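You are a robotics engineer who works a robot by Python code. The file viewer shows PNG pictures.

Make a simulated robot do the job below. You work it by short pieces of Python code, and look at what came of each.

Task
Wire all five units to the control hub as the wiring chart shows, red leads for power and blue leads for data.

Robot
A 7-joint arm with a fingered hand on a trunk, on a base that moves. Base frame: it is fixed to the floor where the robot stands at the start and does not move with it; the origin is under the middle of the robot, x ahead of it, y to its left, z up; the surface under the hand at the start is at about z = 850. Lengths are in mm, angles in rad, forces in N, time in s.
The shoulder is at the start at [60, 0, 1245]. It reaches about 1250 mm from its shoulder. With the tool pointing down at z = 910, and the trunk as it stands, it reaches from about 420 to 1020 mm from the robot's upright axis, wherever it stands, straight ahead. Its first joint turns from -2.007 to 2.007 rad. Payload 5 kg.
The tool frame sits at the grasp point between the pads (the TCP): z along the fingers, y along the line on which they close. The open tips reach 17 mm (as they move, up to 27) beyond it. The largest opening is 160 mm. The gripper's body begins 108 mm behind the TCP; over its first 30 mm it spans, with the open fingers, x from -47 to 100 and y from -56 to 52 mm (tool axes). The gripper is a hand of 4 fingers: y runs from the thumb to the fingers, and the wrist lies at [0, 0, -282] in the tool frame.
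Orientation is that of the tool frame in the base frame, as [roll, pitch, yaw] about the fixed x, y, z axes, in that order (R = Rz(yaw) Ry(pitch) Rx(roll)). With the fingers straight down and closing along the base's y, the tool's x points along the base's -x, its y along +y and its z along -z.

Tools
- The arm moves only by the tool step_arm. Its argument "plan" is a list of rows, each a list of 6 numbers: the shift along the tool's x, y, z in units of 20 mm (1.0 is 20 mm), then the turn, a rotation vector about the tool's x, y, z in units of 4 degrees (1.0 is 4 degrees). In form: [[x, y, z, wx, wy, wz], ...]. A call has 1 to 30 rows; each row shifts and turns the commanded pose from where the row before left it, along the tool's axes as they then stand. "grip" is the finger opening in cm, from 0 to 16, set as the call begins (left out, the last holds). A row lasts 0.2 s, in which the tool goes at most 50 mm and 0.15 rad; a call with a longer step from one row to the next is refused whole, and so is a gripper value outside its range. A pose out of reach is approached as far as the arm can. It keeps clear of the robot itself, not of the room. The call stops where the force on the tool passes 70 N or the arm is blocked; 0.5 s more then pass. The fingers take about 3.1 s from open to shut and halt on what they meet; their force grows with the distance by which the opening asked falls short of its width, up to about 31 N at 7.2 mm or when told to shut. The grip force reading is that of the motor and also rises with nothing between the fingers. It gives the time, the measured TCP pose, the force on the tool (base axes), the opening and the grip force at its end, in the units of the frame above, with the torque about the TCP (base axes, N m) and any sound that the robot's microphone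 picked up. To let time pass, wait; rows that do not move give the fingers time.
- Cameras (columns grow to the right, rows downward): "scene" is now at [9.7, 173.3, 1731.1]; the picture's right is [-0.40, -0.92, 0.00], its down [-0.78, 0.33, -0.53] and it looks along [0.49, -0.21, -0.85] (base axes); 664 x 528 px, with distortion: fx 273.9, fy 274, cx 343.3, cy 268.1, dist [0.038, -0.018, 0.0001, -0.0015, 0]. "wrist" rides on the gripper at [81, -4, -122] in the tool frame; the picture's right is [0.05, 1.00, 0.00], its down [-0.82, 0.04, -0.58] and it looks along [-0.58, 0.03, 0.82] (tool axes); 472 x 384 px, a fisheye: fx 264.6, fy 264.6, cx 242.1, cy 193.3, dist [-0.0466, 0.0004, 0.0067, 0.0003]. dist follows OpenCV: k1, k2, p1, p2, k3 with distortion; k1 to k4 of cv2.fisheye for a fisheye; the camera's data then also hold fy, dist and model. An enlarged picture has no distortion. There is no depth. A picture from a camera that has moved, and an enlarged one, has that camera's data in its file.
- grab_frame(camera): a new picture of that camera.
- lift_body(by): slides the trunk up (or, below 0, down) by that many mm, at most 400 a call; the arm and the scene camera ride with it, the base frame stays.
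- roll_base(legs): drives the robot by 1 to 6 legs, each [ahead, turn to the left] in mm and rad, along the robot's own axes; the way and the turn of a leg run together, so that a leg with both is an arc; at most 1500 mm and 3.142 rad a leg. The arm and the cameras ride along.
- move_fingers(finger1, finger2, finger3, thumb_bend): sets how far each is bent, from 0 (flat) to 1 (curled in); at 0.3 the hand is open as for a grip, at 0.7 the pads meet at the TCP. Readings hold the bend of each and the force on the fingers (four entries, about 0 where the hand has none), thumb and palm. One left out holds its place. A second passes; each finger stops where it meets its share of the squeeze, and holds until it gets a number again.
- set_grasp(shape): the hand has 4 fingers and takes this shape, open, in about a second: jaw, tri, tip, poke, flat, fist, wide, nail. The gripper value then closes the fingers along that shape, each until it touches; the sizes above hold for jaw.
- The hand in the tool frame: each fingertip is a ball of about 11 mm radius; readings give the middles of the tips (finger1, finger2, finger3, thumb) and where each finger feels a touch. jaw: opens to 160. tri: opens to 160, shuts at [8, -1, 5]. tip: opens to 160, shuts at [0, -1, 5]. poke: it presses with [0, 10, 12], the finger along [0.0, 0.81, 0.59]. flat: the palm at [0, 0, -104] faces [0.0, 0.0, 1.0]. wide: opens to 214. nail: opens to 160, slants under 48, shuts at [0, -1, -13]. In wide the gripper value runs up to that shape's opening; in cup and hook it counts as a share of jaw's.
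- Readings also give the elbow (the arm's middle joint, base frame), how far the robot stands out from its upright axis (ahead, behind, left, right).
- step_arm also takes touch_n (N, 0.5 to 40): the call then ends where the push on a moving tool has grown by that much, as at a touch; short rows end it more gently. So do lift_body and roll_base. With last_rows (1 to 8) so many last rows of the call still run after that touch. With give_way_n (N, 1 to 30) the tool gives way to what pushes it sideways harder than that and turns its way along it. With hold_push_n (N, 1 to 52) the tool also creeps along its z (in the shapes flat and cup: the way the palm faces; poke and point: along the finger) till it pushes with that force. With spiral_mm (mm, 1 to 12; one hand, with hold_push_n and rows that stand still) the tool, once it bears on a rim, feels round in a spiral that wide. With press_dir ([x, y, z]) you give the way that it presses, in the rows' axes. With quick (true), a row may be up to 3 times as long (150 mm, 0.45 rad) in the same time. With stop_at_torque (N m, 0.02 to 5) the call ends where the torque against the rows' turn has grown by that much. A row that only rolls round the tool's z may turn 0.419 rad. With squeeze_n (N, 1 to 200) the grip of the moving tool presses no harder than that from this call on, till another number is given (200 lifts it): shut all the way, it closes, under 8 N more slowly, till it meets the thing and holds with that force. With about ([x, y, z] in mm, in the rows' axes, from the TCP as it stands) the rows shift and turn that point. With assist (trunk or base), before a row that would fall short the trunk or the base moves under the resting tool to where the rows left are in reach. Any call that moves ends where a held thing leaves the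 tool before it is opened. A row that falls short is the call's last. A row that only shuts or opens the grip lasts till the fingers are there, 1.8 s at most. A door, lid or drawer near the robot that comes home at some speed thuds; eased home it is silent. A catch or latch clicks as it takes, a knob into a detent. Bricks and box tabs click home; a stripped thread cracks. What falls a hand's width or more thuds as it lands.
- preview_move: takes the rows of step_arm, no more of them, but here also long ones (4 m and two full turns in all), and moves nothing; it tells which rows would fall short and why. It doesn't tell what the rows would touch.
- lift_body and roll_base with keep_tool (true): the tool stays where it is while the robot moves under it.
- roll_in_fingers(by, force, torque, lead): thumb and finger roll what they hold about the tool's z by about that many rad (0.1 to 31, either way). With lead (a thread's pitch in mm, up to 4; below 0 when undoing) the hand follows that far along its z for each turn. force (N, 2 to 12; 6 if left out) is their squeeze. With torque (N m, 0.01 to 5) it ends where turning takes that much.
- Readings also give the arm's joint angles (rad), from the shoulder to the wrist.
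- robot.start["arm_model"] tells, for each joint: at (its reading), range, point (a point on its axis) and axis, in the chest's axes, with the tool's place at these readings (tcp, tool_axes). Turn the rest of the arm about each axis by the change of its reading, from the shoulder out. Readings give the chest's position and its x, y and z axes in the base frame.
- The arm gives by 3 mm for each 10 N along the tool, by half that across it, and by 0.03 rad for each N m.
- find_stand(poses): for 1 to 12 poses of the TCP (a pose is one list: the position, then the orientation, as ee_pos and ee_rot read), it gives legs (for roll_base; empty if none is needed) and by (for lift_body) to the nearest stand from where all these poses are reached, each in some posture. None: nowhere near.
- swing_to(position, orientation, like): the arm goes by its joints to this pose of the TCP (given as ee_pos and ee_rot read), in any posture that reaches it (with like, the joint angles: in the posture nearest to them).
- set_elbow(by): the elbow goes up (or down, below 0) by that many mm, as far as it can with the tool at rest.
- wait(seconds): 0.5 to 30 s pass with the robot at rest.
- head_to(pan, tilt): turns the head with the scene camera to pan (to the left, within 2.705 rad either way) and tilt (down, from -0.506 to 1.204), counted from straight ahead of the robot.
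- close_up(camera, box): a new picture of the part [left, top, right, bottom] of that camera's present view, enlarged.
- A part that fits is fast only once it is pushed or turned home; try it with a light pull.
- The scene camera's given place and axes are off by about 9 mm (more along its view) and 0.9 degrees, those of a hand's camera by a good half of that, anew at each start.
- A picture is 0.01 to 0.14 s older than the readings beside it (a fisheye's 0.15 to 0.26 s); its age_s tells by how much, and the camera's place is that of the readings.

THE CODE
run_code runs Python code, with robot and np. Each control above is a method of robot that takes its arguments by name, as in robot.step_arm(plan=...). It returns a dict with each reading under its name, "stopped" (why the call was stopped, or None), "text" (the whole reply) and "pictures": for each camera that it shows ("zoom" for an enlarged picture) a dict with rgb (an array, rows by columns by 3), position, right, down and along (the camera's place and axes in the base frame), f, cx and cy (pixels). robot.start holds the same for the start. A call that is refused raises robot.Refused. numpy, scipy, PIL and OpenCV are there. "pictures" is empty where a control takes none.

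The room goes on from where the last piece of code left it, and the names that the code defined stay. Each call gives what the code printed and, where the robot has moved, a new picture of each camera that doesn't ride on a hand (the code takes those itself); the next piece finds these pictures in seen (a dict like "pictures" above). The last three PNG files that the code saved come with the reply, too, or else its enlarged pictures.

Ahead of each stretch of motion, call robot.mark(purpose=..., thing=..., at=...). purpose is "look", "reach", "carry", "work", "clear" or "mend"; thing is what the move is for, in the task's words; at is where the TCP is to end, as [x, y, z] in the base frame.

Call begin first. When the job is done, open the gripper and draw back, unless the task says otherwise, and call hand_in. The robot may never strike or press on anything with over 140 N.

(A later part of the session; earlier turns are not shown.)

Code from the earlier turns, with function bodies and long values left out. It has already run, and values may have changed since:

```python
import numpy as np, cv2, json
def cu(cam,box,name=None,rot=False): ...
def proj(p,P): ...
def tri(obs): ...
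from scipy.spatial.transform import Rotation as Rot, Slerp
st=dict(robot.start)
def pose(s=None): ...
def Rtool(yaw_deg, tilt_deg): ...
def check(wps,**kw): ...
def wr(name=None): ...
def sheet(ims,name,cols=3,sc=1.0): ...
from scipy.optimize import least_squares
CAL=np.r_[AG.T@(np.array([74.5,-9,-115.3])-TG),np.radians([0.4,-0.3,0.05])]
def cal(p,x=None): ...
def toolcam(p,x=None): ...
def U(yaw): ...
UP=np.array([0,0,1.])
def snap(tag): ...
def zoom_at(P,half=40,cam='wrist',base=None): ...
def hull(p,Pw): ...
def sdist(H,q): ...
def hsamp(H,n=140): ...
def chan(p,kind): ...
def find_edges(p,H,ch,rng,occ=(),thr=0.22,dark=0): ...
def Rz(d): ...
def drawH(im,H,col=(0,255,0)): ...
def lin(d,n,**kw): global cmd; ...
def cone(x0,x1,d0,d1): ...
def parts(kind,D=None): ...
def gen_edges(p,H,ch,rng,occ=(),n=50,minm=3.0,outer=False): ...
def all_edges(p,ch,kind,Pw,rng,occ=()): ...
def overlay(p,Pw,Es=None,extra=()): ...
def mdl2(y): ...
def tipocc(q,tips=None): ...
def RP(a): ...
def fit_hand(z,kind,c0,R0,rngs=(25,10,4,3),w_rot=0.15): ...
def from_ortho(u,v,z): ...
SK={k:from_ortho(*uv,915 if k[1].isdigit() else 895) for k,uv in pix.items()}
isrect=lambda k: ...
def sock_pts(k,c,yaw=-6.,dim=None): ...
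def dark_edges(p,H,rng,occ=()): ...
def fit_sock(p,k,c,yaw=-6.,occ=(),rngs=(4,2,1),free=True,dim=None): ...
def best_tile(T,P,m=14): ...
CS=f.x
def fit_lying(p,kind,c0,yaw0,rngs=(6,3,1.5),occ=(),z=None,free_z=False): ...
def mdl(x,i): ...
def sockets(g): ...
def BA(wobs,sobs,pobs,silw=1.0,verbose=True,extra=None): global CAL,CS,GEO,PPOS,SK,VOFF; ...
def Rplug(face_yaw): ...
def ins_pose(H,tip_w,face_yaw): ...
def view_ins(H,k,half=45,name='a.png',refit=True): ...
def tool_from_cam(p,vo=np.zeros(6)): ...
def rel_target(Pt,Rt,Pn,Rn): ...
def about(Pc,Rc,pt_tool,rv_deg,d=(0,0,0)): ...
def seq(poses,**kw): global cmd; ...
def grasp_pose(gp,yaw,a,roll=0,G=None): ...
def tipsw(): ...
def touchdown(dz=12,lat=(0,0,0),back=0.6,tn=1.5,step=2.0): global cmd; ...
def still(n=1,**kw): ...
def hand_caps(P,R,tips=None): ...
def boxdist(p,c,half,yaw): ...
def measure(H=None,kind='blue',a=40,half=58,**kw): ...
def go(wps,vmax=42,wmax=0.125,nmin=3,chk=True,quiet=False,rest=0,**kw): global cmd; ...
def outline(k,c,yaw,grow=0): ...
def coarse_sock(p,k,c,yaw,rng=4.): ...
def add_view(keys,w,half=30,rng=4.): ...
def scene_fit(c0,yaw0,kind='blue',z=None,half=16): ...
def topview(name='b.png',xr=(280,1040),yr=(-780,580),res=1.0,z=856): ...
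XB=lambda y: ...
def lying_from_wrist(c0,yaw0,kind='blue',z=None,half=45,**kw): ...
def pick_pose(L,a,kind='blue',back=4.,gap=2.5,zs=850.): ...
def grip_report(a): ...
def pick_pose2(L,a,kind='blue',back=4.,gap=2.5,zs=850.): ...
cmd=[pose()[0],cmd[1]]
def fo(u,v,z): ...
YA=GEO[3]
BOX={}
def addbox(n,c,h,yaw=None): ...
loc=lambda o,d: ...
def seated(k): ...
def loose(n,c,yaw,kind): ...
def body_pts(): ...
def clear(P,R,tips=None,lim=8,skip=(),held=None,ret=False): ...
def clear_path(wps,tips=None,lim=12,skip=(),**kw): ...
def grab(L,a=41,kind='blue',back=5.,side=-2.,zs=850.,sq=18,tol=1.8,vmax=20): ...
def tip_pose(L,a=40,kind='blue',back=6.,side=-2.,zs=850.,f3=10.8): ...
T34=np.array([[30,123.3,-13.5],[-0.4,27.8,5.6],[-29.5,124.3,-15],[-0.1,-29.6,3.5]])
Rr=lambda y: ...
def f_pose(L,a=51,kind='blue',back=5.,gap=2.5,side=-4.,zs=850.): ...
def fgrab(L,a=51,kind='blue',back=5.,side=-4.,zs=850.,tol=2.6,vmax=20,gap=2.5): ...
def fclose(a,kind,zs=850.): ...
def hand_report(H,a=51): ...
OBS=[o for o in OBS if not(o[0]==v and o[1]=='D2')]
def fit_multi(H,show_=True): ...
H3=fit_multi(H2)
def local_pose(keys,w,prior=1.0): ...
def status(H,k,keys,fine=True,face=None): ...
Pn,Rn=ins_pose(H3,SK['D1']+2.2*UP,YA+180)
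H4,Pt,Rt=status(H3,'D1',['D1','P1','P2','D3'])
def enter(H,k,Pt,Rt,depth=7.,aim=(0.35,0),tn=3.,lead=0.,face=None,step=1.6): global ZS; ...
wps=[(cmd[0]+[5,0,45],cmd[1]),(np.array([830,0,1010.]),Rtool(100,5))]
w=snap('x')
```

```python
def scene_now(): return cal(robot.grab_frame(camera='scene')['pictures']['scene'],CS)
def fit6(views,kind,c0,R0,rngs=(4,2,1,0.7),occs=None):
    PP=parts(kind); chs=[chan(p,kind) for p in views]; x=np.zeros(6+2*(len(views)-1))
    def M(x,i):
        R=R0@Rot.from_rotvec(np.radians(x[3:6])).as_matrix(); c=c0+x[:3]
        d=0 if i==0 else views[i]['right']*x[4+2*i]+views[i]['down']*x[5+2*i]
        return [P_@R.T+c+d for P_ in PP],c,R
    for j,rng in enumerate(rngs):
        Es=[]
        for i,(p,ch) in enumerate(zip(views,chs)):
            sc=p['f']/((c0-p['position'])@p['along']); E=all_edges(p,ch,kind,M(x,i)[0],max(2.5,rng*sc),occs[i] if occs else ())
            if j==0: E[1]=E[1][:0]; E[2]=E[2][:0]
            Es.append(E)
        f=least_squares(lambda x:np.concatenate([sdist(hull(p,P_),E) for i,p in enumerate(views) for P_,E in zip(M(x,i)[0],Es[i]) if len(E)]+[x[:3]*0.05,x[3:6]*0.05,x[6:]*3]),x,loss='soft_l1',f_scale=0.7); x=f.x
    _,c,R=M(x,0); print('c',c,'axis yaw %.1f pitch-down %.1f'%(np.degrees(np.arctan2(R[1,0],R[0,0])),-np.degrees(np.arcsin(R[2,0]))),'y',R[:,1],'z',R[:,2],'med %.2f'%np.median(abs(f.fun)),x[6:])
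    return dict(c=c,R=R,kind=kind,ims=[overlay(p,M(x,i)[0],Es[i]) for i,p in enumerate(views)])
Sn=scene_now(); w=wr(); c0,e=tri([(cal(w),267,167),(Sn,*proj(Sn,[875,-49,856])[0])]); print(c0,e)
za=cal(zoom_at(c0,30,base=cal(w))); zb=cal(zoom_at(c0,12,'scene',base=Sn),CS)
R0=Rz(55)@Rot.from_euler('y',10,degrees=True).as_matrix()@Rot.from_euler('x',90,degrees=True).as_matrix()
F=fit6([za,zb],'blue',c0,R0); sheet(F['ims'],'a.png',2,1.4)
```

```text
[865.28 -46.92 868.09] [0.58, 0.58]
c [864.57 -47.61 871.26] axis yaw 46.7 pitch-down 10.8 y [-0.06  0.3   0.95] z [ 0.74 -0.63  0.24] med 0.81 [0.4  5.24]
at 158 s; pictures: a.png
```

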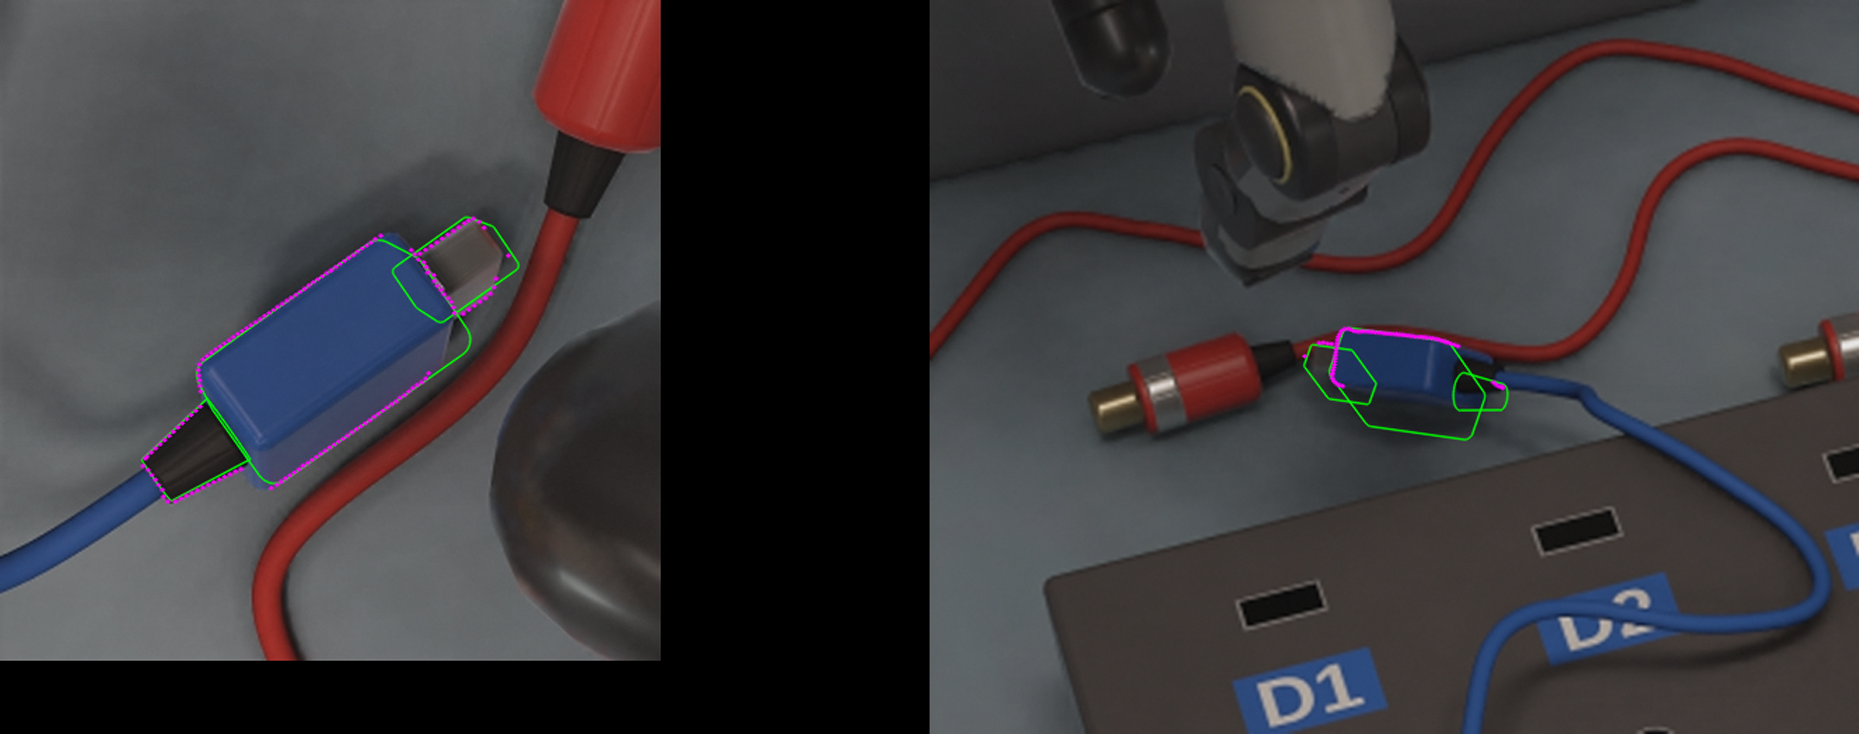

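```python
L2_,W2_,T2_=13.3,12.5,6.0
ptsA=[((-L2_,W2_,-T2_),(200,370)),((L2_,W2_,-T2_),(388,237)),((-L2_,W2_,T2_),(260,443)),((-L2_,-W2_,T2_),(268,487)),((L2_,-W2_,T2_),(443,365)),((-24.2,0,0),(155,482))]
ptsB=[((L2_,W2_,T2_),(1338-930,330)),((L2_,W2_,-T2_),(1334-930,383)),((-L2_,W2_,T2_),(1435-930,344)),((-L2_,W2_,-T2_),(1432-930,396)),((-24.2,0,0),(1499-930,378))]
def rs(x):
    R=R0@Rot.from_rotvec(x[3:6]).as_matrix(); o=[]
    for p,pts,d in ((za,ptsA,np.zeros(2)),(zb,ptsB,x[6:8])):
        for P_,uv in pts: o+=list(proj(p,R@np.array(P_)+x[:3])[0]+d-np.array(uv)/1.4)
    return np.r_[o,x[6:8]*0.3]
f=least_squares(rs,np.r_[c0,0,0,0,0,0]); print(f.x,f.fun)
F=fit6([za,zb],'blue',f.x[:3],R0@Rot.from_rotvec(f.x[3:6]).as_matrix(),rngs=(1,0.7,0.5)); sheet(F['ims'],'a.png',2,1.4)
print('lowest',[(P_@F['R'].T+F['c'])[:,2].min() for P_ in parts('blue')])
```

```text
[866.73 -52.94 861.26  -0.58  -0.15  -0.16 -10.93  -3.  ] [-0.85 -3.14  0.23 -2.85 -0.89  4.07 -0.85  1.26 -0.42  0.69  3.18 -0.17  1.11  0.8  -1.56 -0.18  1.61 -1.34 -1.87 -1.29  1.69  2.28 -3.28 -0.9 ]
c [865.67 -51.02 865.57] axis yaw 42.8 pitch-down 17.4 y [-0.22  0.59  0.77] z [ 0.68 -0.48  0.56] med 0.34 [-1.68  0.03]
lowest [np.float64(848.9672367218238), np.float64(851.274267308183), np.float64(865.6457693595391)]
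at 158 s; pictures: a.png
```

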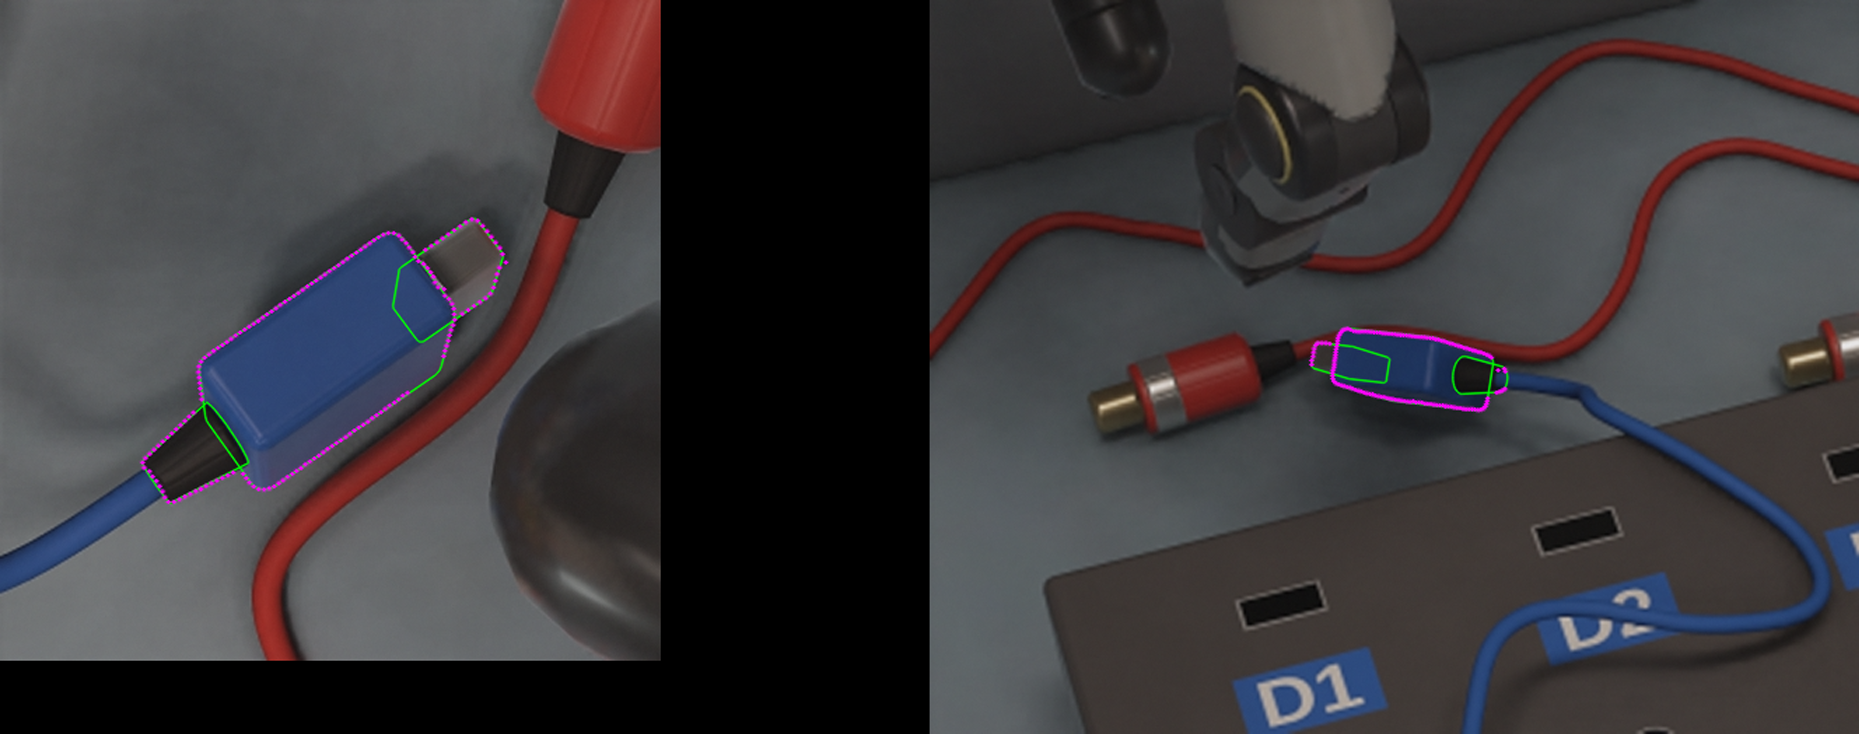

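```python
def side_grasp(F,a,unroll,gx,gy):
    x,y,z=F['R'].T; Rr=Rot.from_rotvec(x*np.radians(unroll)).as_matrix(); y2,z2=Rr@y,Rr@z; ar=np.radians(a)
    zt=x*np.sin(ar)-y2*np.cos(ar); yt=z2; R=np.stack([np.cross(yt,zt),yt,zt],1); g=F['c']+gx*x+gy*y
    return g-R@np.array([0,-0.5,4.8]),R
for a_ in (40,48,55):
  for un in (0,8,16):
    for s in (1,):
        Pg,Rg=side_grasp(F,a_,-un*s,-5,4); tw=(Rg@T34.T).T+Pg
        print(a_,un,'pinch axis z %.2f'%Rg[2,1],(tw[:,2]-850).round(1),clear(Pg,Rg,T34,lim=10), (Rg[:,0]).round(2))
```

```text
40 0 pinch axis z 0.56 [111.6  35.2  97.3   4.9] {'thumb/hub': -32.8, 'thumb/table': -7.4} [0.4  0.88 0.27]
40 8 pinch axis z 0.66 [121.4  38.2 110.4   1.9] {'thumb/hub': -36.7, 'palm/hub': 3.0, 'thumb/table': -10.4} [0.34 0.92 0.21]
40 16 pinch axis z 0.75 [129.2  40.8 121.9  -0.8] {'thumb/hub': -40.7, 'palm/hub': -8.0, 'thumb/table': -13.1} [0.28 0.95 0.15]
48 0 pinch axis z 0.56 [114.   35.2  93.2   4.9] {'thumb/hub': -35.2, 'palm/hub': 4.6, 'thumb/table': -7.4} [0.31 0.87 0.38]
48 8 pinch axis z 0.66 [123.7  38.2 106.8   1.8] {'thumb/hub': -39.5, 'palm/hub': -4.5, 'thumb/table': -10.5} [0.24 0.92 0.31]
48 16 pinch axis z 0.75 [131.4  40.8 118.8  -0.9] {'thumb/hub': -42.0, 'palm/hub': -14.0, 'thumb/table': -13.2} [0.17 0.96 0.24]
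55 0 pinch axis z 0.56 [115.6  35.2  89.6   4.8] {'thumb/hub': -36.7, 'palm/hub': -4.6, 'thumb/table': -7.5} [0.22 0.86 0.46]
55 8 pinch axis z 0.66 [125.3  38.2 103.5   1.8] {'thumb/hub': -41.4, 'palm/hub': -12.4, 'thumb/table': -10.5} [0.15 0.91 0.39]
55 16 pinch axis z 0.75 [133.   40.8 116.   -0.9] {'thumb/hub': -44.7, 'palm/hub': -20.5, 'thumb/table': -13.2} [0.08 0.95 0.31]
at 158 s; pictures: none, as the robot has not moved
```

```python
for a_ in (40,48,55):
  for un in (24,29,34):
        Pg,Rg=side_grasp(F,a_,un,-5,4); tw=(Rg@T34.T).T+Pg
        print(a_,un,'pinch axis z %.2f'%Rg[2,1],(tw[:,2]-850).round(1),clear(Pg,Rg,T34,lim=10), (Rg[:,0]).round(2))
```

```text
40 24 pinch axis z 0.19 [71.9 24.8 51.3 15.7] {'thumb/hub': -13.8, 'f1/backboard': 1.3, 'thumb/table': 3.4} [0.59 0.72 0.37]
40 29 pinch axis z 0.11 [62.2 22.4 41.  18.1] {'thumb/hub': -10.1, 'f1/backboard': -0.3, 'thumb/table': 5.8} [0.63 0.68 0.38]
40 34 pinch axis z 0.03 [52.1 20.1 30.6 20.5] {'thumb/hub': -4.3, 'f1/backboard': -1.0, 'f2/table': 9.6, 'thumb/table': 8.2} [0.66 0.64 0.38]
48 24 pinch axis z 0.19 [74.5 24.8 46.5 15.6] {'thumb/hub': -17.4, 'f1/backboard': 4.8, 'thumb/table': 3.3} [0.53 0.69 0.49]
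48 29 pinch axis z 0.11 [64.8 22.4 36.1 18. ] {'thumb/hub': -14.6, 'f1/backboard': 2.5, 'thumb/table': 5.7} [0.57 0.65 0.5 ]
48 34 pinch axis z 0.03 [54.7 20.1 25.7 20.4] {'thumb/hub': -9.8, 'f1/backboard': 1.7, 'f2/table': 9.6, 'thumb/table': 8.1} [0.62 0.6  0.51]
55 24 pinch axis z 0.19 [76.3 24.8 42.3 15.5] {'thumb/hub': -21.2, 'f1/backboard': 7.8, 'thumb/table': 3.2} [0.46 0.66 0.59]
55 29 pinch axis z 0.11 [66.5 22.4 31.8 17.9] {'thumb/hub': -17.7, 'f1/backboard': 5.2, 'thumb/table': 5.6} [0.51 0.61 0.61]
55 34 pinch axis z 0.03 [56.5 20.1 21.4 20.3] {'thumb/hub': -14.8, 'f1/backboard': 4.3, 'f2/table': 9.6, 'thumb/table': 8.0} [0.56 0.56 0.61]
at 158 s; pictures: none, as the robot has not moved
```

```python
T28=T34.copy(); T28[1]=[0,25,5.6]; T28[3]=[0,-26.5,4]
g=F['c']-5*F['R'][:,0]+3.5*F['R'][:,1]; print(g)
for yw in (43,52,58,64):
    for tl in (10,16,22,28,34):
        Pg,Rg=grasp_pose(g,yw,tl,-2,np.array([0,-0.5,4.8])); print(yw,tl,clear(Pg,Rg,T28,lim=6,skip=('table',)))
```

```text
[861.4  -52.19 869.77]
43 10 {'thumb/hub': 4.3, 'f1/backboard': -4.5}
43 16 {'thumb/hub': 0.6, 'f1/backboard': -2.8}
43 22 {'thumb/hub': -3.2, 'f1/backboard': -0.9}
43 28 {'thumb/hub': -7.2, 'f1/backboard': 1.2}
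43 34 {'thumb/hub': -11.0, 'f1/backboard': 3.4}
52 10 {'thumb/hub': 0.9, 'f1/backboard': -12.6}
52 16 {'thumb/hub': -2.2, 'f1/backboard': -11.2}
52 22 {'thumb/hub': -5.4, 'f1/backboard': -9.6}
52 28 {'thumb/hub': -8.9, 'f1/backboard': -7.9}
52 34 {'thumb/hub': -12.4, 'f1/backboard': -6.2}
58 10 {'thumb/hub': -0.7, 'f1/backboard': -16.4, 'f1/wall': 5.6}
58 16 {'thumb/hub': -3.3, 'f1/backboard': -15.2}
58 22 {'thumb/hub': -6.2, 'f1/backboard': -13.9}
58 28 {'thumb/hub': -9.3, 'f1/backboard': -12.5}
58 34 {'thumb/hub': -12.5, 'f1/backboard': -11.0}
64 10 {'thumb/hub': -1.8, 'f1/backboard': -18.8, 'f3/backboard': -0.1, 'f1/wall': 3.2}
64 16 {'thumb/hub': -3.9, 'f1/backboard': -17.9, 'f3/backboard': 0.2, 'f1/wall': 4.1}
64 22 {'thumb/hub': -6.4, 'f1/backboard': -16.8, 'f3/backboard': 0.4, 'f1/wall': 5.2}
64 28 {'thumb/hub': -9.2, 'f1/backboard': -15.7, 'f3/backboard': 0.5}
64 34 {'thumb/hub': -11.9, 'f1/backboard': -14.6, 'f3/backboard': 0.4}
at 158 s; pictures: none, as the robot has not moved
```

```python
for yw in (24,30,36):
  for rl in (0,5):
    for tl in (14,20,26,32):
        Pg,Rg=grasp_pose(g,yw,tl,rl,np.array([0,-0.5,4.8])); print(yw,rl,tl,clear(Pg,Rg,T28,lim=6))
```

```text
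24 0 14 {}
24 0 20 {}
24 0 26 {'thumb/hub': 3.1}
24 0 32 {'thumb/hub': -2.4}
24 5 14 {}
24 5 20 {}
24 5 26 {'f3/table': 3.2}
24 5 32 {'thumb/hub': 2.6, 'f3/table': -0.4}
30 0 14 {}
30 0 20 {'thumb/hub': 5.4}
30 0 26 {'thumb/hub': 0.5}
30 0 32 {'thumb/hub': -4.6}
30 5 14 {}
30 5 20 {}
30 5 26 {'thumb/hub': 5.5, 'f3/table': 3.2}
30 5 32 {'thumb/hub': 0.6, 'f3/table': -0.4}
36 0 14 {'f1/backboard': 4.3}
36 0 20 {'thumb/hub': 2.8}
36 0 26 {'thumb/hub': -1.6}
36 0 32 {'thumb/hub': -6.0}
36 5 14 {'f1/backboard': 3.2}
36 5 20 {'f1/backboard': 5.1}
36 5 26 {'thumb/hub': 3.4, 'f3/table': 3.2}
36 5 32 {'thumb/hub': -1.3, 'f3/table': -0.4}
at 158 s; pictures: none, as the robot has not moved
```

```python
del BOX['looseR4l']; loose('R4l',(892,-3),87,'red')
g=F['c']-4.5*F['R'][:,0]; g[2]=869.2
Pg,Rg=grasp_pose(g,32,22,0,np.array([0,-0.5,4.8])); Pt,Rt=tool_from_cam(w); off=(Pt-cmd[0]); print(off)
wps=[(Pg+[4,0,75],Rg)]; print(clear_path(wps+[(Pg,Rg)],T34),check(wps))
r=go(wps,rest=1)
w=snap('x'); Sn=scene_now(); za=cal(zoom_at(F['c'],36,base=cal(w)))
F2=fit6([za],'blue',F['c'],F['R'],rngs=(3,1.5,0.7,0.5),occs=[tipocc(toolcam(za))]); Pt,Rt=tool_from_cam(w); off=Pt-cmd[0]; print(off)
sheet([w]+F2['ims'],'a.png',2,1.3)
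```

```text
[ 0.26 -0.48  0.89]
{'f1/backboard': (10.4, '12/13'), 'thumb/hub': (2.9, '13/13'), 'f2/table': (7.8, '13/13'), 'thumb/table': (8.1, '13/13')} every row is in reach
t 160.9 stop None pos [866.3, -55.7, 947.7] F [0.5, -0.6, 0.5] T [0.02, 0.01, -0.01] q [0.353, 1.112, 0.284, 1.545, 0.105, 0.234, 0.658]
   bend [0.01, 0.61, 0.01, 0.61] ff [0.1, 0.0, 0.0, 0.1, 0.0, 0.0] tips [-0.5, 28.6, 5.9] [-0.5, -30.5, 3.5] err [ 1.04 -0.38 -0.95] [ 0.07  0.04 -0.17]
   >> joints allow a turn about the tool's z of: [3.142, -4.712]
c [865.16 -51.32 865.06] axis yaw 41.0 pitch-down 16.7 y [-0.21  0.6   0.77] z [ 0.66 -0.5   0.56] med 0.36 []
[-0.8  -1.32  1.03]
at 161 s; pictures: scene, a.png
```

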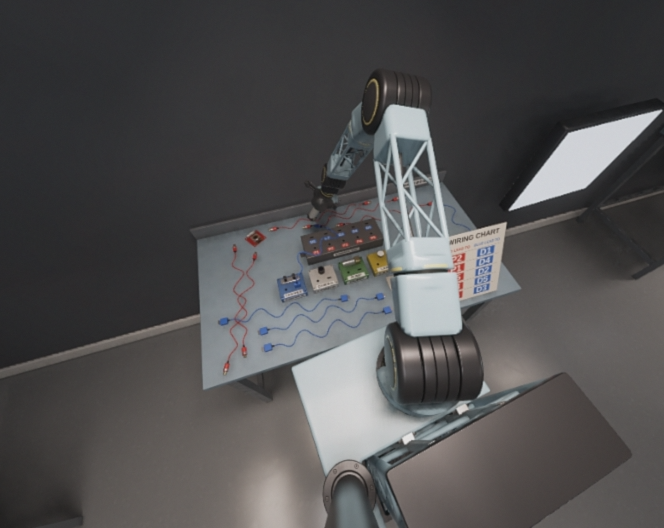

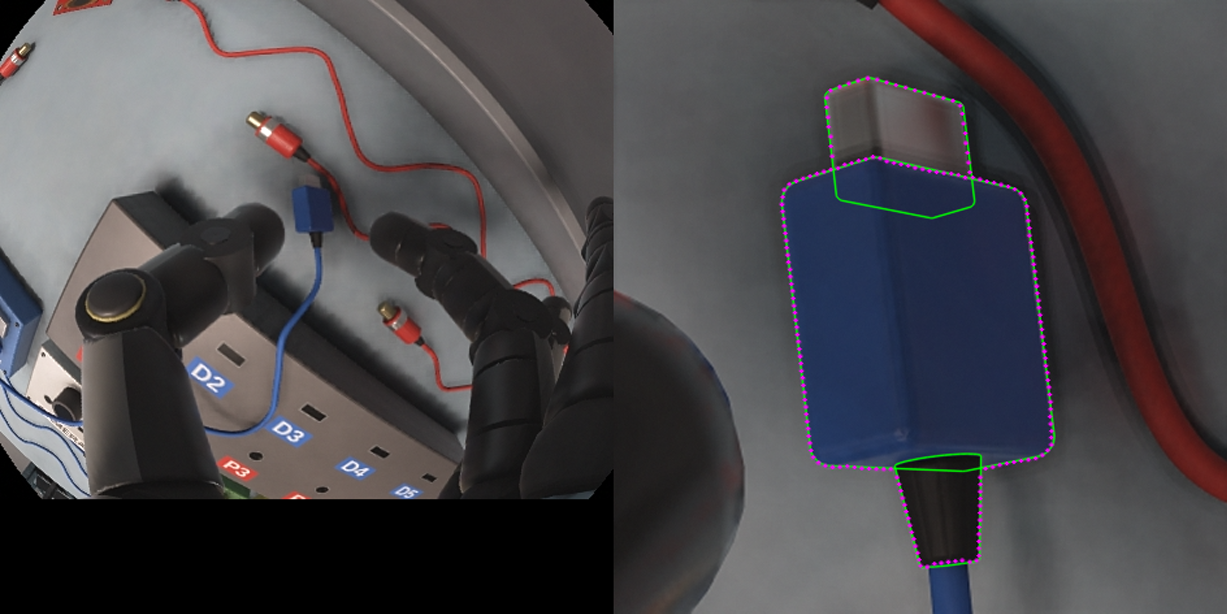

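```python
g=F2['c']-4.5*F2['R'][:,0]; g[2]=869.0
Pg,Rg=grasp_pose(g,32,22,0,np.array([0,-0.5,4.8])); Pg=Pg-off*[1,1,0]
r=go([(Pg+14*UP,Rg)],vmax=20,quiet=True)
r=seq([(Pg+d*UP,Rg) for d in (10,6,3,0)],touch_n=2.5); print(tipsw()-[0,0,850])
r=still(1,grip=0,squeeze_n=10); print(r['opening'])
w=snap('x'); sheet([w,cu('wrist',[190,120,320,250])],'a.png',2,1.3)
```

```text
t 163.4 stop None pos [861.0, -56.7, 872.5] F [-1.3, -0.3, -0.2] T [-0.01, -0.01, 0.0] q [0.353, 1.239, 0.286, 1.482, 0.099, 0.175, 0.627]
   bend [0.01, 0.61, 0.01, 0.61] ff [0.0, 0.0, 0.0, 0.0, 0.0, 0.1] tips [-0.5, 28.6, 5.9] [-0.5, -30.5, 3.5] err [-0.45 -2.49 -0.95] [ 0.02  0.01 -0.19]
   >> joints allow a turn about the tool's z of: [3.316, -4.712]
[[ 945.42 -151.33   47.36]
 [ 877.56  -80.08   16.83]
 [ 898.61 -179.64   24.18]
 [ 845.64  -30.33   19.08]]
t 164.7 stop None pos [861.2, -56.9, 872.4] F [0.02, -0.21, 0.06] T [0.01, 0.0, 0.01] q [0.353, 1.239, 0.284, 1.482, 0.099, 0.175, 0.627]
   bend [0.01, 0.67, 0.02, 0.68] ff [0.0, 1.7, 0.0, 0.0, 1.8, 0.1] tips [0.4, 14.6, 9.1] [-0.1, -19.1, 4.4] err [-0.25 -2.69 -1.05] [ 0.02  0.01 -0.19]
   >> touch: [-, [-1.6, 5.9, 8.1], -, [2.5, -7.6, 3.4]]
   >> joints allow a turn about the tool's z of: [3.316, -4.712]
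6.6
at 165 s; pictures: scene, a.png
```

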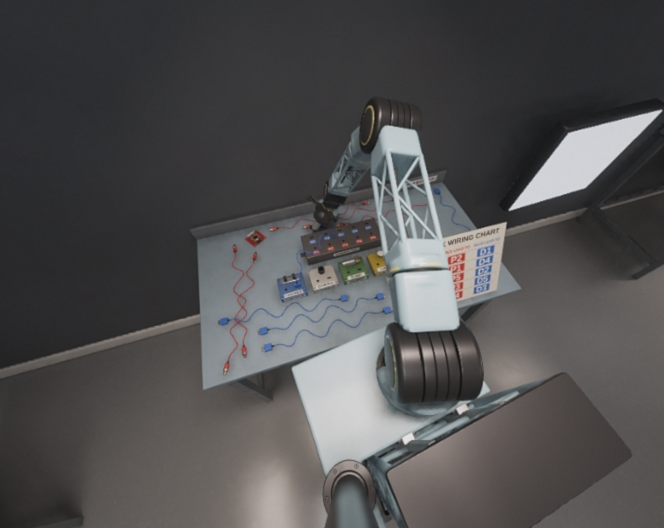

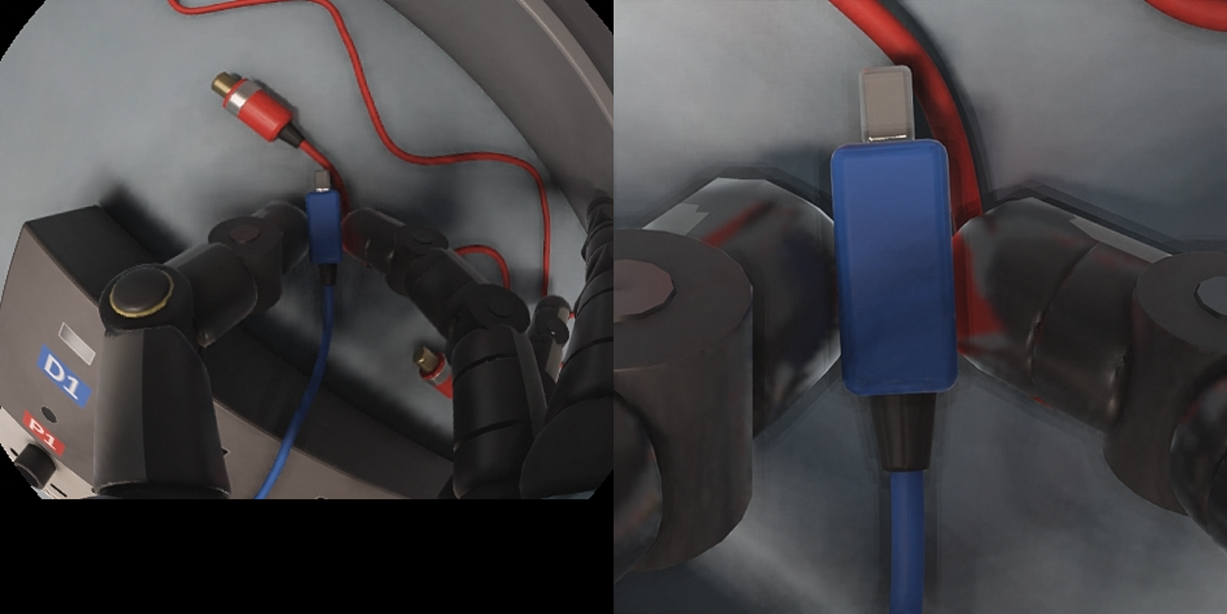

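```python
def RT(a):
    a=np.radians(a); x=np.array([np.cos(a),0,np.sin(a)]); z=np.array([0,1.,0]); return np.stack([x,np.cross(z,x),z],1)
R0=RT(38); H=dict(kind='blue',R=R0,c=np.array([0,-1,5.5])+R0@[3,-1,0]); H=measure(H); H=fit_multi(H); sheet(H['ims'],'b.png',2)
robot.mark(purpose='carry',thing='gripper unit blue lead to hub socket D1',at=[779,20,955])
Ph,Rh=ins_pose(H,SK['D1']+16*UP,YA); print(Ph,Rh[:,2],clear(*ins_pose(H,SK['D1']-10*UP,YA),T28))
wps=[(cmd[0]+[3,0,50],cmd[1]),(np.array([835,-25,990.]),Rtool(50,0)),(Ph+[5,0,25],Rh),(Ph,Rh)]
print(clear_path(wps,T28,vmax=30),check(wps))
```

```text
in hand: c [ 0.96 -0.37  9.22] tip [20.24 -2.46 21.58] pitch a 32.7 side -5.2 roll 83.0 rms 0.74 [68, 28, 30]
   grip in plug frame [-1.91  1.74 -1.13]
fine: c [ 0.96 -0.37  9.15] tip [20.26 -2.48 21.47] a 32.6 side -5.3 roll 83.1 med 0.36 grip [-1.79  1.74 -1.93]
[779.85  17.14 956.02] [-0.11 -0.84 -0.54] {'f2/hub': 7.4, 'thumb/hub': 1.6}
{'f1/backboard': (10.6, '1/17')} every row is in reach
at 165 s; pictures: scene, b.png
```

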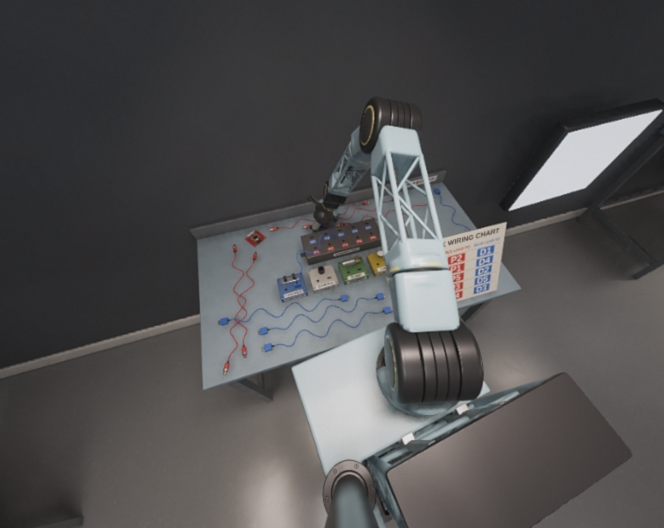

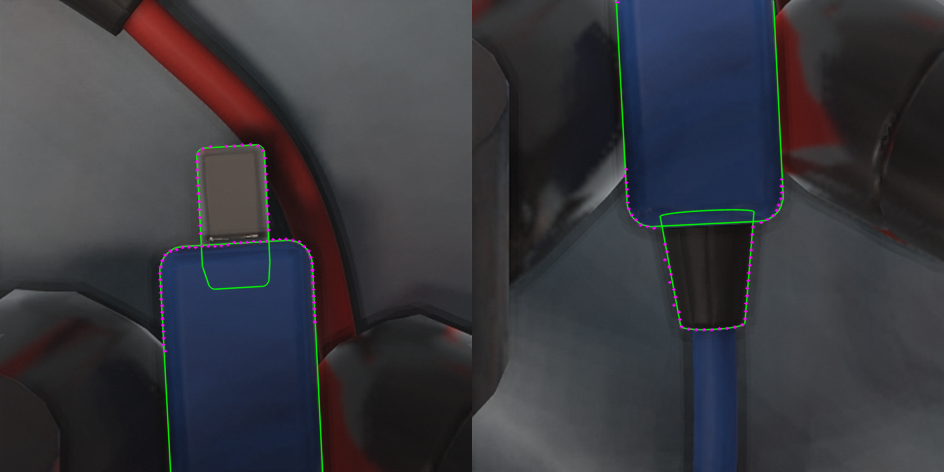

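```python
r=go(wps,vmax=30,squeeze_n=26,rest=2)
H4,Pt,Rt=status(H,'D1',['D1','P1','D2','P2','D3','P3']); print(st['fingertips'])
```

```text
t 169.1 stop None pos [780.1, 16.5, 955.9] F [0.37, -0.33, -0.46] T [0.0, -0.02, -0.03] q [-0.532, 1.386, -0.367, 1.197, -0.531, 1.183, 0.955]
   bend [0.27, 0.69, 0.27, 0.68] ff [0.0, 24.4, 0.0, 0.0, 24.4, 0.0] tips [0.0, 12.6, 6.6] [0.1, -15.3, 3.0] err [ 0.25 -0.64 -0.12] [-0.   -0.02  0.18]
   >> touch: [-, [-0.9, 5.1, 6.3], -, [0.3, -7.1, 4.2]]
   >> joints allow a turn about the tool's z of: [2.618, -4.189]
in hand: c [ 1.55 -0.07  8.16] tip [21.16 -2.4  19.95] pitch a 31.0 side -5.8 roll 84.2 rms 0.82 [46, 28, 32]
   grip in plug frame [-2.95  2.1  -0.79]
fine: c [ 1.69 -0.04  7.88] tip [21.33 -2.38 19.64] a 30.9 side -5.8 roll 84.2 med 0.37 grip [-2.85  1.8  -1.61]
D1 [0.3  0.39 0.  ] 0.39 57 1.77 True
P1 [1.24 0.43 0.  ] 0.39 60 1.97 True
D2 [-0.57  2.66  0.  ] 0.43 46 2.45 True
P2 [1.49 2.03 0.  ] 0.35 60 2.5 True
D3 none
P3 [1.95 4.02 0.  ] 0.53 60 2.25 True
TIP-SOCKET (hub axes) [-0.35  3.29 16.62] axis deg [-0.53  1.65] face -10.5 true-cmd [-0.43  1.25  0.52]
[[29.7, 94.9, 5.6], [0.0, 12.6, 6.6], [-29.7, 94.6, 4.0], [0.1, -15.3, 3.0]]
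at 170 s; pictures: scene, a.png
```

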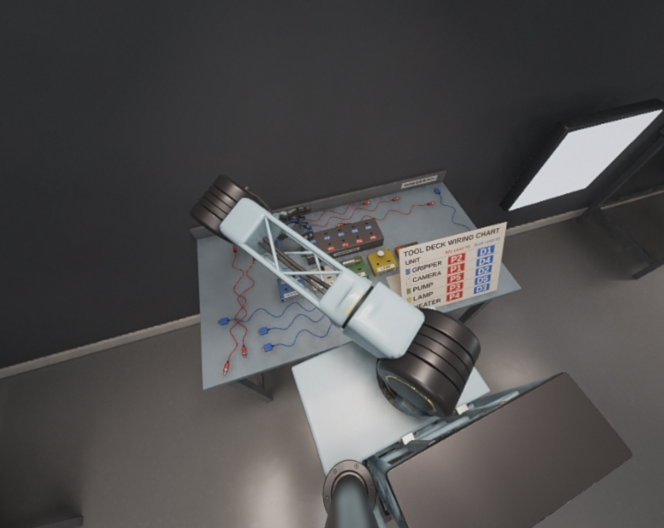

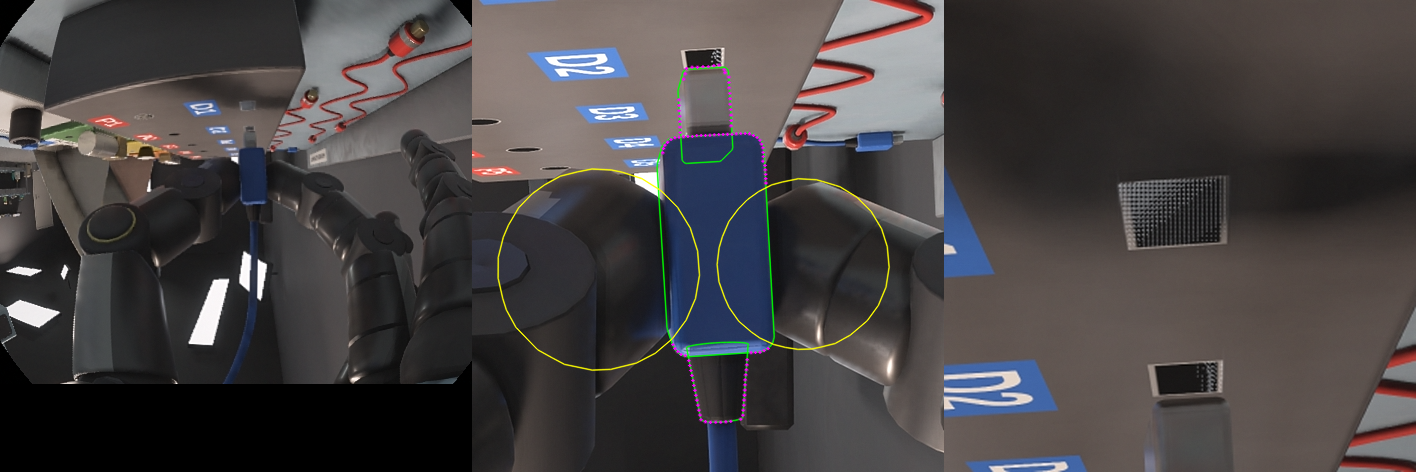

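```python
robot.mark(purpose='work',thing='push blue plug into hub socket D1',at=[780,14,930])
def enter(H,k,Pt,Rt,depth=7.,aim=(0,0),tn=3.,face=None,step=1.6,fast=3.5):
    """aim in hub axes"""
    global ZS
    face=YA+180 if face is None else face
    h=(Pt+Rt@H['tip']-SK[k])[2]; tgt=SK[k]+Rz(YA)@np.array([aim[0],aim[1],0]); h1=min(max(h-1.0,1.0),2.5)
    Pn,Rn=ins_pose(H,tgt+h1*UP,face); P1_,R1_=rel_target(Pt,Rt,Pn,Rn); ZS=P1_[2]-h1+(pose()[0]-cmd[0])[2]
    m=max(1,int(np.ceil((h-h1)/fast))); sl=Slerp([0,1],Rot.from_matrix([cmd[1],R1_])); poses=[]
    for i in range(1,m+1):
        s=min(1,i/max(1,m-1)); p=cmd[0]+(P1_-cmd[0])*[s,s,i/m]; poses.append((p,sl(s).as_matrix()))
    n=int(np.ceil((h1+depth)/step)); r=seq(poses+[(P1_-UP*(h1+depth)*i/n,R1_) for i in range(1,n+1)],touch_n=tn)
    print('depth about %.1f'%(ZS-r['ee_pos'][2])); return r
def look_in(k):
    w=snap('x'); sheet([w,cu('wrist',[195,120,310,235]),zoom_at(SK[k]+3*UP,30,base=cal(w))],'a.png',3)
r=enter(H4,'D1',Pt,Rt,depth=7,aim=(0,0.5),tn=4,face=YA); look_in('D1')
```

```text
t 172.3 stop stopped in row 11: the force on the tool changed by as much as was asked; the commanded pose now lies on the row's line, as far along as the tool got pos [780.2, 14.6, 935.7] F [-0.3, -0.8, 1.0] T [-0.04, 0.0, 0.02] q [-0.562, 1.415, -0.386, 1.222, -0.569, 1.124, 0.979]
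   bend [0.27, 0.69, 0.27, 0.68] ff [0.0, 24.9, 0.0, 0.1, 25.2, 0.0] tips [0.0, 12.6, 6.6] [0.1, -15.3, 3.0] err [0. 0. 0.] [ 0.46 -0.05 -0.26]
   >> touch: [-, [-1.3, 5.4, 6.2], -, [1.3, -7.0, 3.0]]
   >> joints allow a turn about the tool's z of: [2.618, -4.189]
   >> stopped in row 11: the force on the tool changed by as much as was asked; the commanded pose now lies on the row's line, as far along as the tool got
depth about 3.4
at 172 s; pictures: scene, a.png
```

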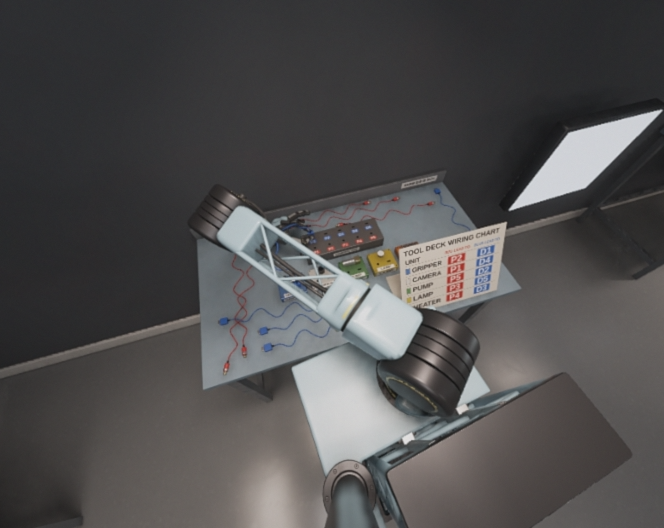

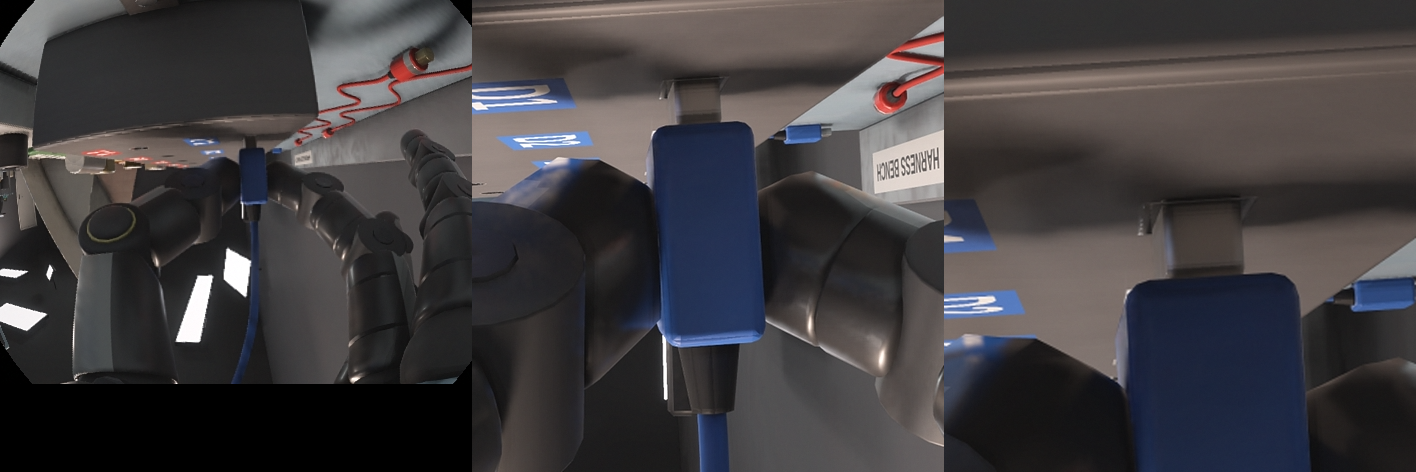

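```python
import inspect
print(cmd); print(pose())
```

```text
[array([780.2,  14.6, 935.7]), array([[ 0.14,  0.99, -0.04],
       [ 0.5 , -0.11, -0.86],
       [-0.85,  0.1 , -0.51]])]
(array([780.2,  14.6, 935.7]), array([[ 0.15,  0.99, -0.04],
       [ 0.51, -0.11, -0.85],
       [-0.85,  0.1 , -0.52]]))
at 172 s; pictures: none, as the robot has not moved
```

```python
robot.mark(purpose='work',thing='blue lead plug into hub socket D1',at=[float(v) for v in cmd[0]-UP*8])
z0=pose()[0][2]
r=seq([(cmd[0]-UP*d,cmd[1]) for d in np.arange(1.5,17,1.5)],touch_n=22)
print(r['text']); print('went',z0-r['ee_pos'][2])
w=snap('D1 pushed'); sheet([w,zoom_at(SK['D1']+3*UP,30,base=cal(w))],'a.png',2)
```

```text
t 175.3 stop stopped in row 11: the force on the tool changed by as much as was asked; the commanded pose now lies on the row's line, as far along as the tool got pos [779.4, 12.9, 929.4] F [-1.6, -0.9, 4.6] T [0.0, 0.02, -0.05] q [-0.564, 1.433, -0.389, 1.208, -0.567, 1.127, 0.984]
   bend [0.27, 0.69, 0.27, 0.67] ff [0.1, 25.8, 0.0, 0.0, 27.7, 0.0] tips [0.0, 12.6, 6.6] [0.1, -15.3, 3.0] err [0. 0. 0.] [-0.19 -0.21 -0.23]
   >> touch: [-, [-1.6, 6.1, 6.5], -, [1.7, -7.2, 4.6]]
   >> joints allow a turn about the tool's z of: [2.618, -4.189]
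   >> heard: snap
   >> stopped in row 11: the force on the tool changed by as much as was asked; the commanded pose now lies on the row's line, as far along as the tool got
time_s: 175.3
ee_pos: [779.4, 12.9, 929.4]
ee_rot: [2.934, 1.024, 1.281]
force: [-1.6, -0.9, 4.6]
ft_torque: [0.0, 0.02, -0.05]
opening: 7.5
grasp_force: 25.8
shape: tip
bend: [0.27, 0.69, 0.27, 0.67]
finger forces: [0.1, 25.8, 0.0, 0.0, 27.7, 0.0]
fingertips: [[29.7, 94.9, 5.6], [0.0, 12.6, 6.6], [-29.7, 94.6, 4.0], [0.1, -15.3, 3.0]]
touch: [-, [-1.6, 6.1, 6.5], -, [1.7, -7.2, 4.6]]
joint angles: [-0.564, 1.433, -0.389, 1.208, -0.567, 1.127, 0.984]
elbow: [489.0, 256.3, 1424.0]
joints allow a turn about the tool's z of: [2.618, -4.189]
trunk travel left (down, up): [-751.0, 239.0]
robot x, y, heading: [3.1, 0.3, -0.002]
stands out: [891.0, 310.0, 350.0, 350.0]
chest position: [-0.1, -0.1, 1396.5]
chest axes: [[1.0, 0.0, 0.0002], [0.0, 1.0, -0.0001], [-0.0002, 0.0001, 1.0]]
head pan, tilt: [-0.407, 1.011]
heard: snap
stopped in row 11: the force on the tool changed by as much as was asked; the commanded pose now lies on the row's line, as far along as the tool got
went 6.300000000000068
at 175 s; pictures: scene, a.png
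```

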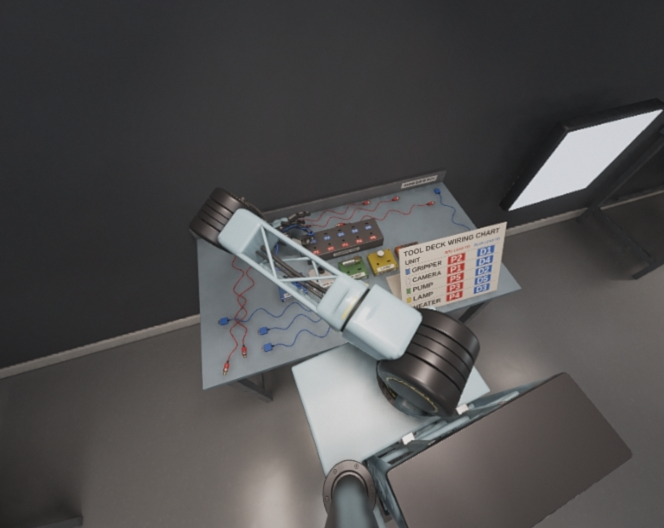

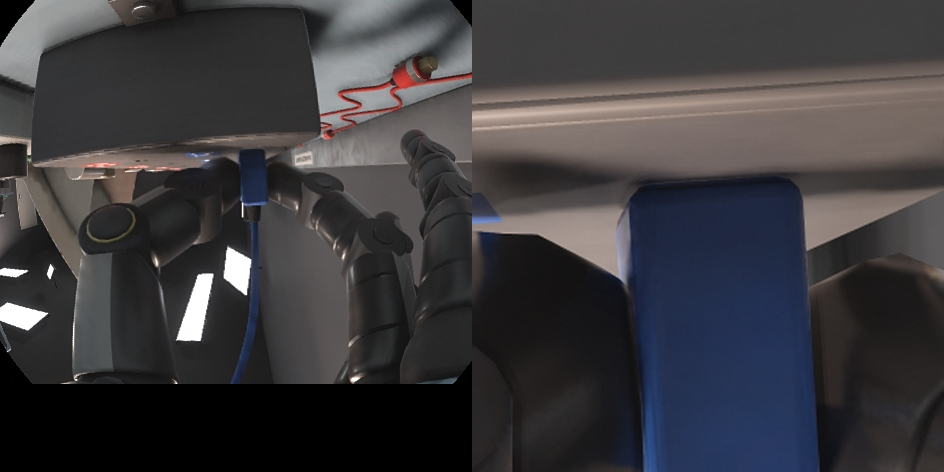

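```python
import time
R=cmd[1]; Pe=cmd[0]-R[:,2]*130+UP*45
robot.mark(purpose='clear',thing='blue lead plug in hub socket D1',at=[float(v) for v in Pe])
r=seq([(cmd[0]+UP*1.0,R)],grip=3.4); r=still(2)
print(r['opening'])
if r['opening']>25:
    r=go([(cmd[0]-R[:,2]*45+UP*5,R),(Pe,R)],vmax=30,rest=1)
seated('D1')
w=snap('after D1'); S=scene_now(); z=cu('scene',[200,170,400,330]); sheet([w,z],'a.png',2)
```

```text
t 175.9 stop None pos [779.0, 14.7, 928.1] F [-1.2, 0.0, 2.8] T [0.0, 0.01, 0.0] q [-0.564, 1.433, -0.389, 1.208, -0.567, 1.127, 0.984]
   bend [0.27, 0.67, 0.27, 0.67] ff [0.0, 1.1, 0.1, 0.0, 1.9, 0.0] tips [0.0, 16.2, 6.7] [-0.1, -17.7, 4.2] err [-0.4  1.8 -2.3] [-0.19 -0.21 -0.23]
   >> touch: [-, [-2.0, 6.3, 7.2], -, [0.5, -6.4, 4.4]]
   >> joints allow a turn about the tool's z of: [2.618, -4.189]
t 177.0 stop None pos [780.3, 14.7, 929.1] F [0.84, -0.17, 2.85] T [-0.06, 0.13, 0.0] q [-0.564, 1.433, -0.389, 1.204, -0.567, 1.131, 0.981]
   bend [0.02, 0.61, 0.02, 0.59] ff [0.1, 0.0, 0.0, 0.0, 4.1, 0.0] tips [0.5, 28.2, 5.0] [0.6, -33.9, 3.4] err [ 0.9  1.8 -1.3] [-0.16 -0.12 -0.15]
   >> touch: [-, -, -, [7.4, -37.6, 18.0]]
   >> joints allow a turn about the tool's z of: [2.618, -4.189]
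39.7
t 178.8 stop None pos [784.4, 127.1, 1039.5] F [0.3, 0.1, 0.5] T [0.0, 0.0, 0.0] q [-0.663, 1.302, -0.37, 1.166, -0.522, 1.325, 0.923]
   bend [0.01, 0.61, 0.03, 0.62] ff [0.2, 0.1, 0.0, 0.0, 0.0, 0.0] tips [0.5, 28.2, 5.0] [-0.4, -30.3, 3.9] err [-0.16  2.61 -1.39] [-0.14 -0.25 -0.19]
   >> joints allow a turn about the tool's z of: [2.618, -4.189]
at 179 s; pictures: scene, a.png
```

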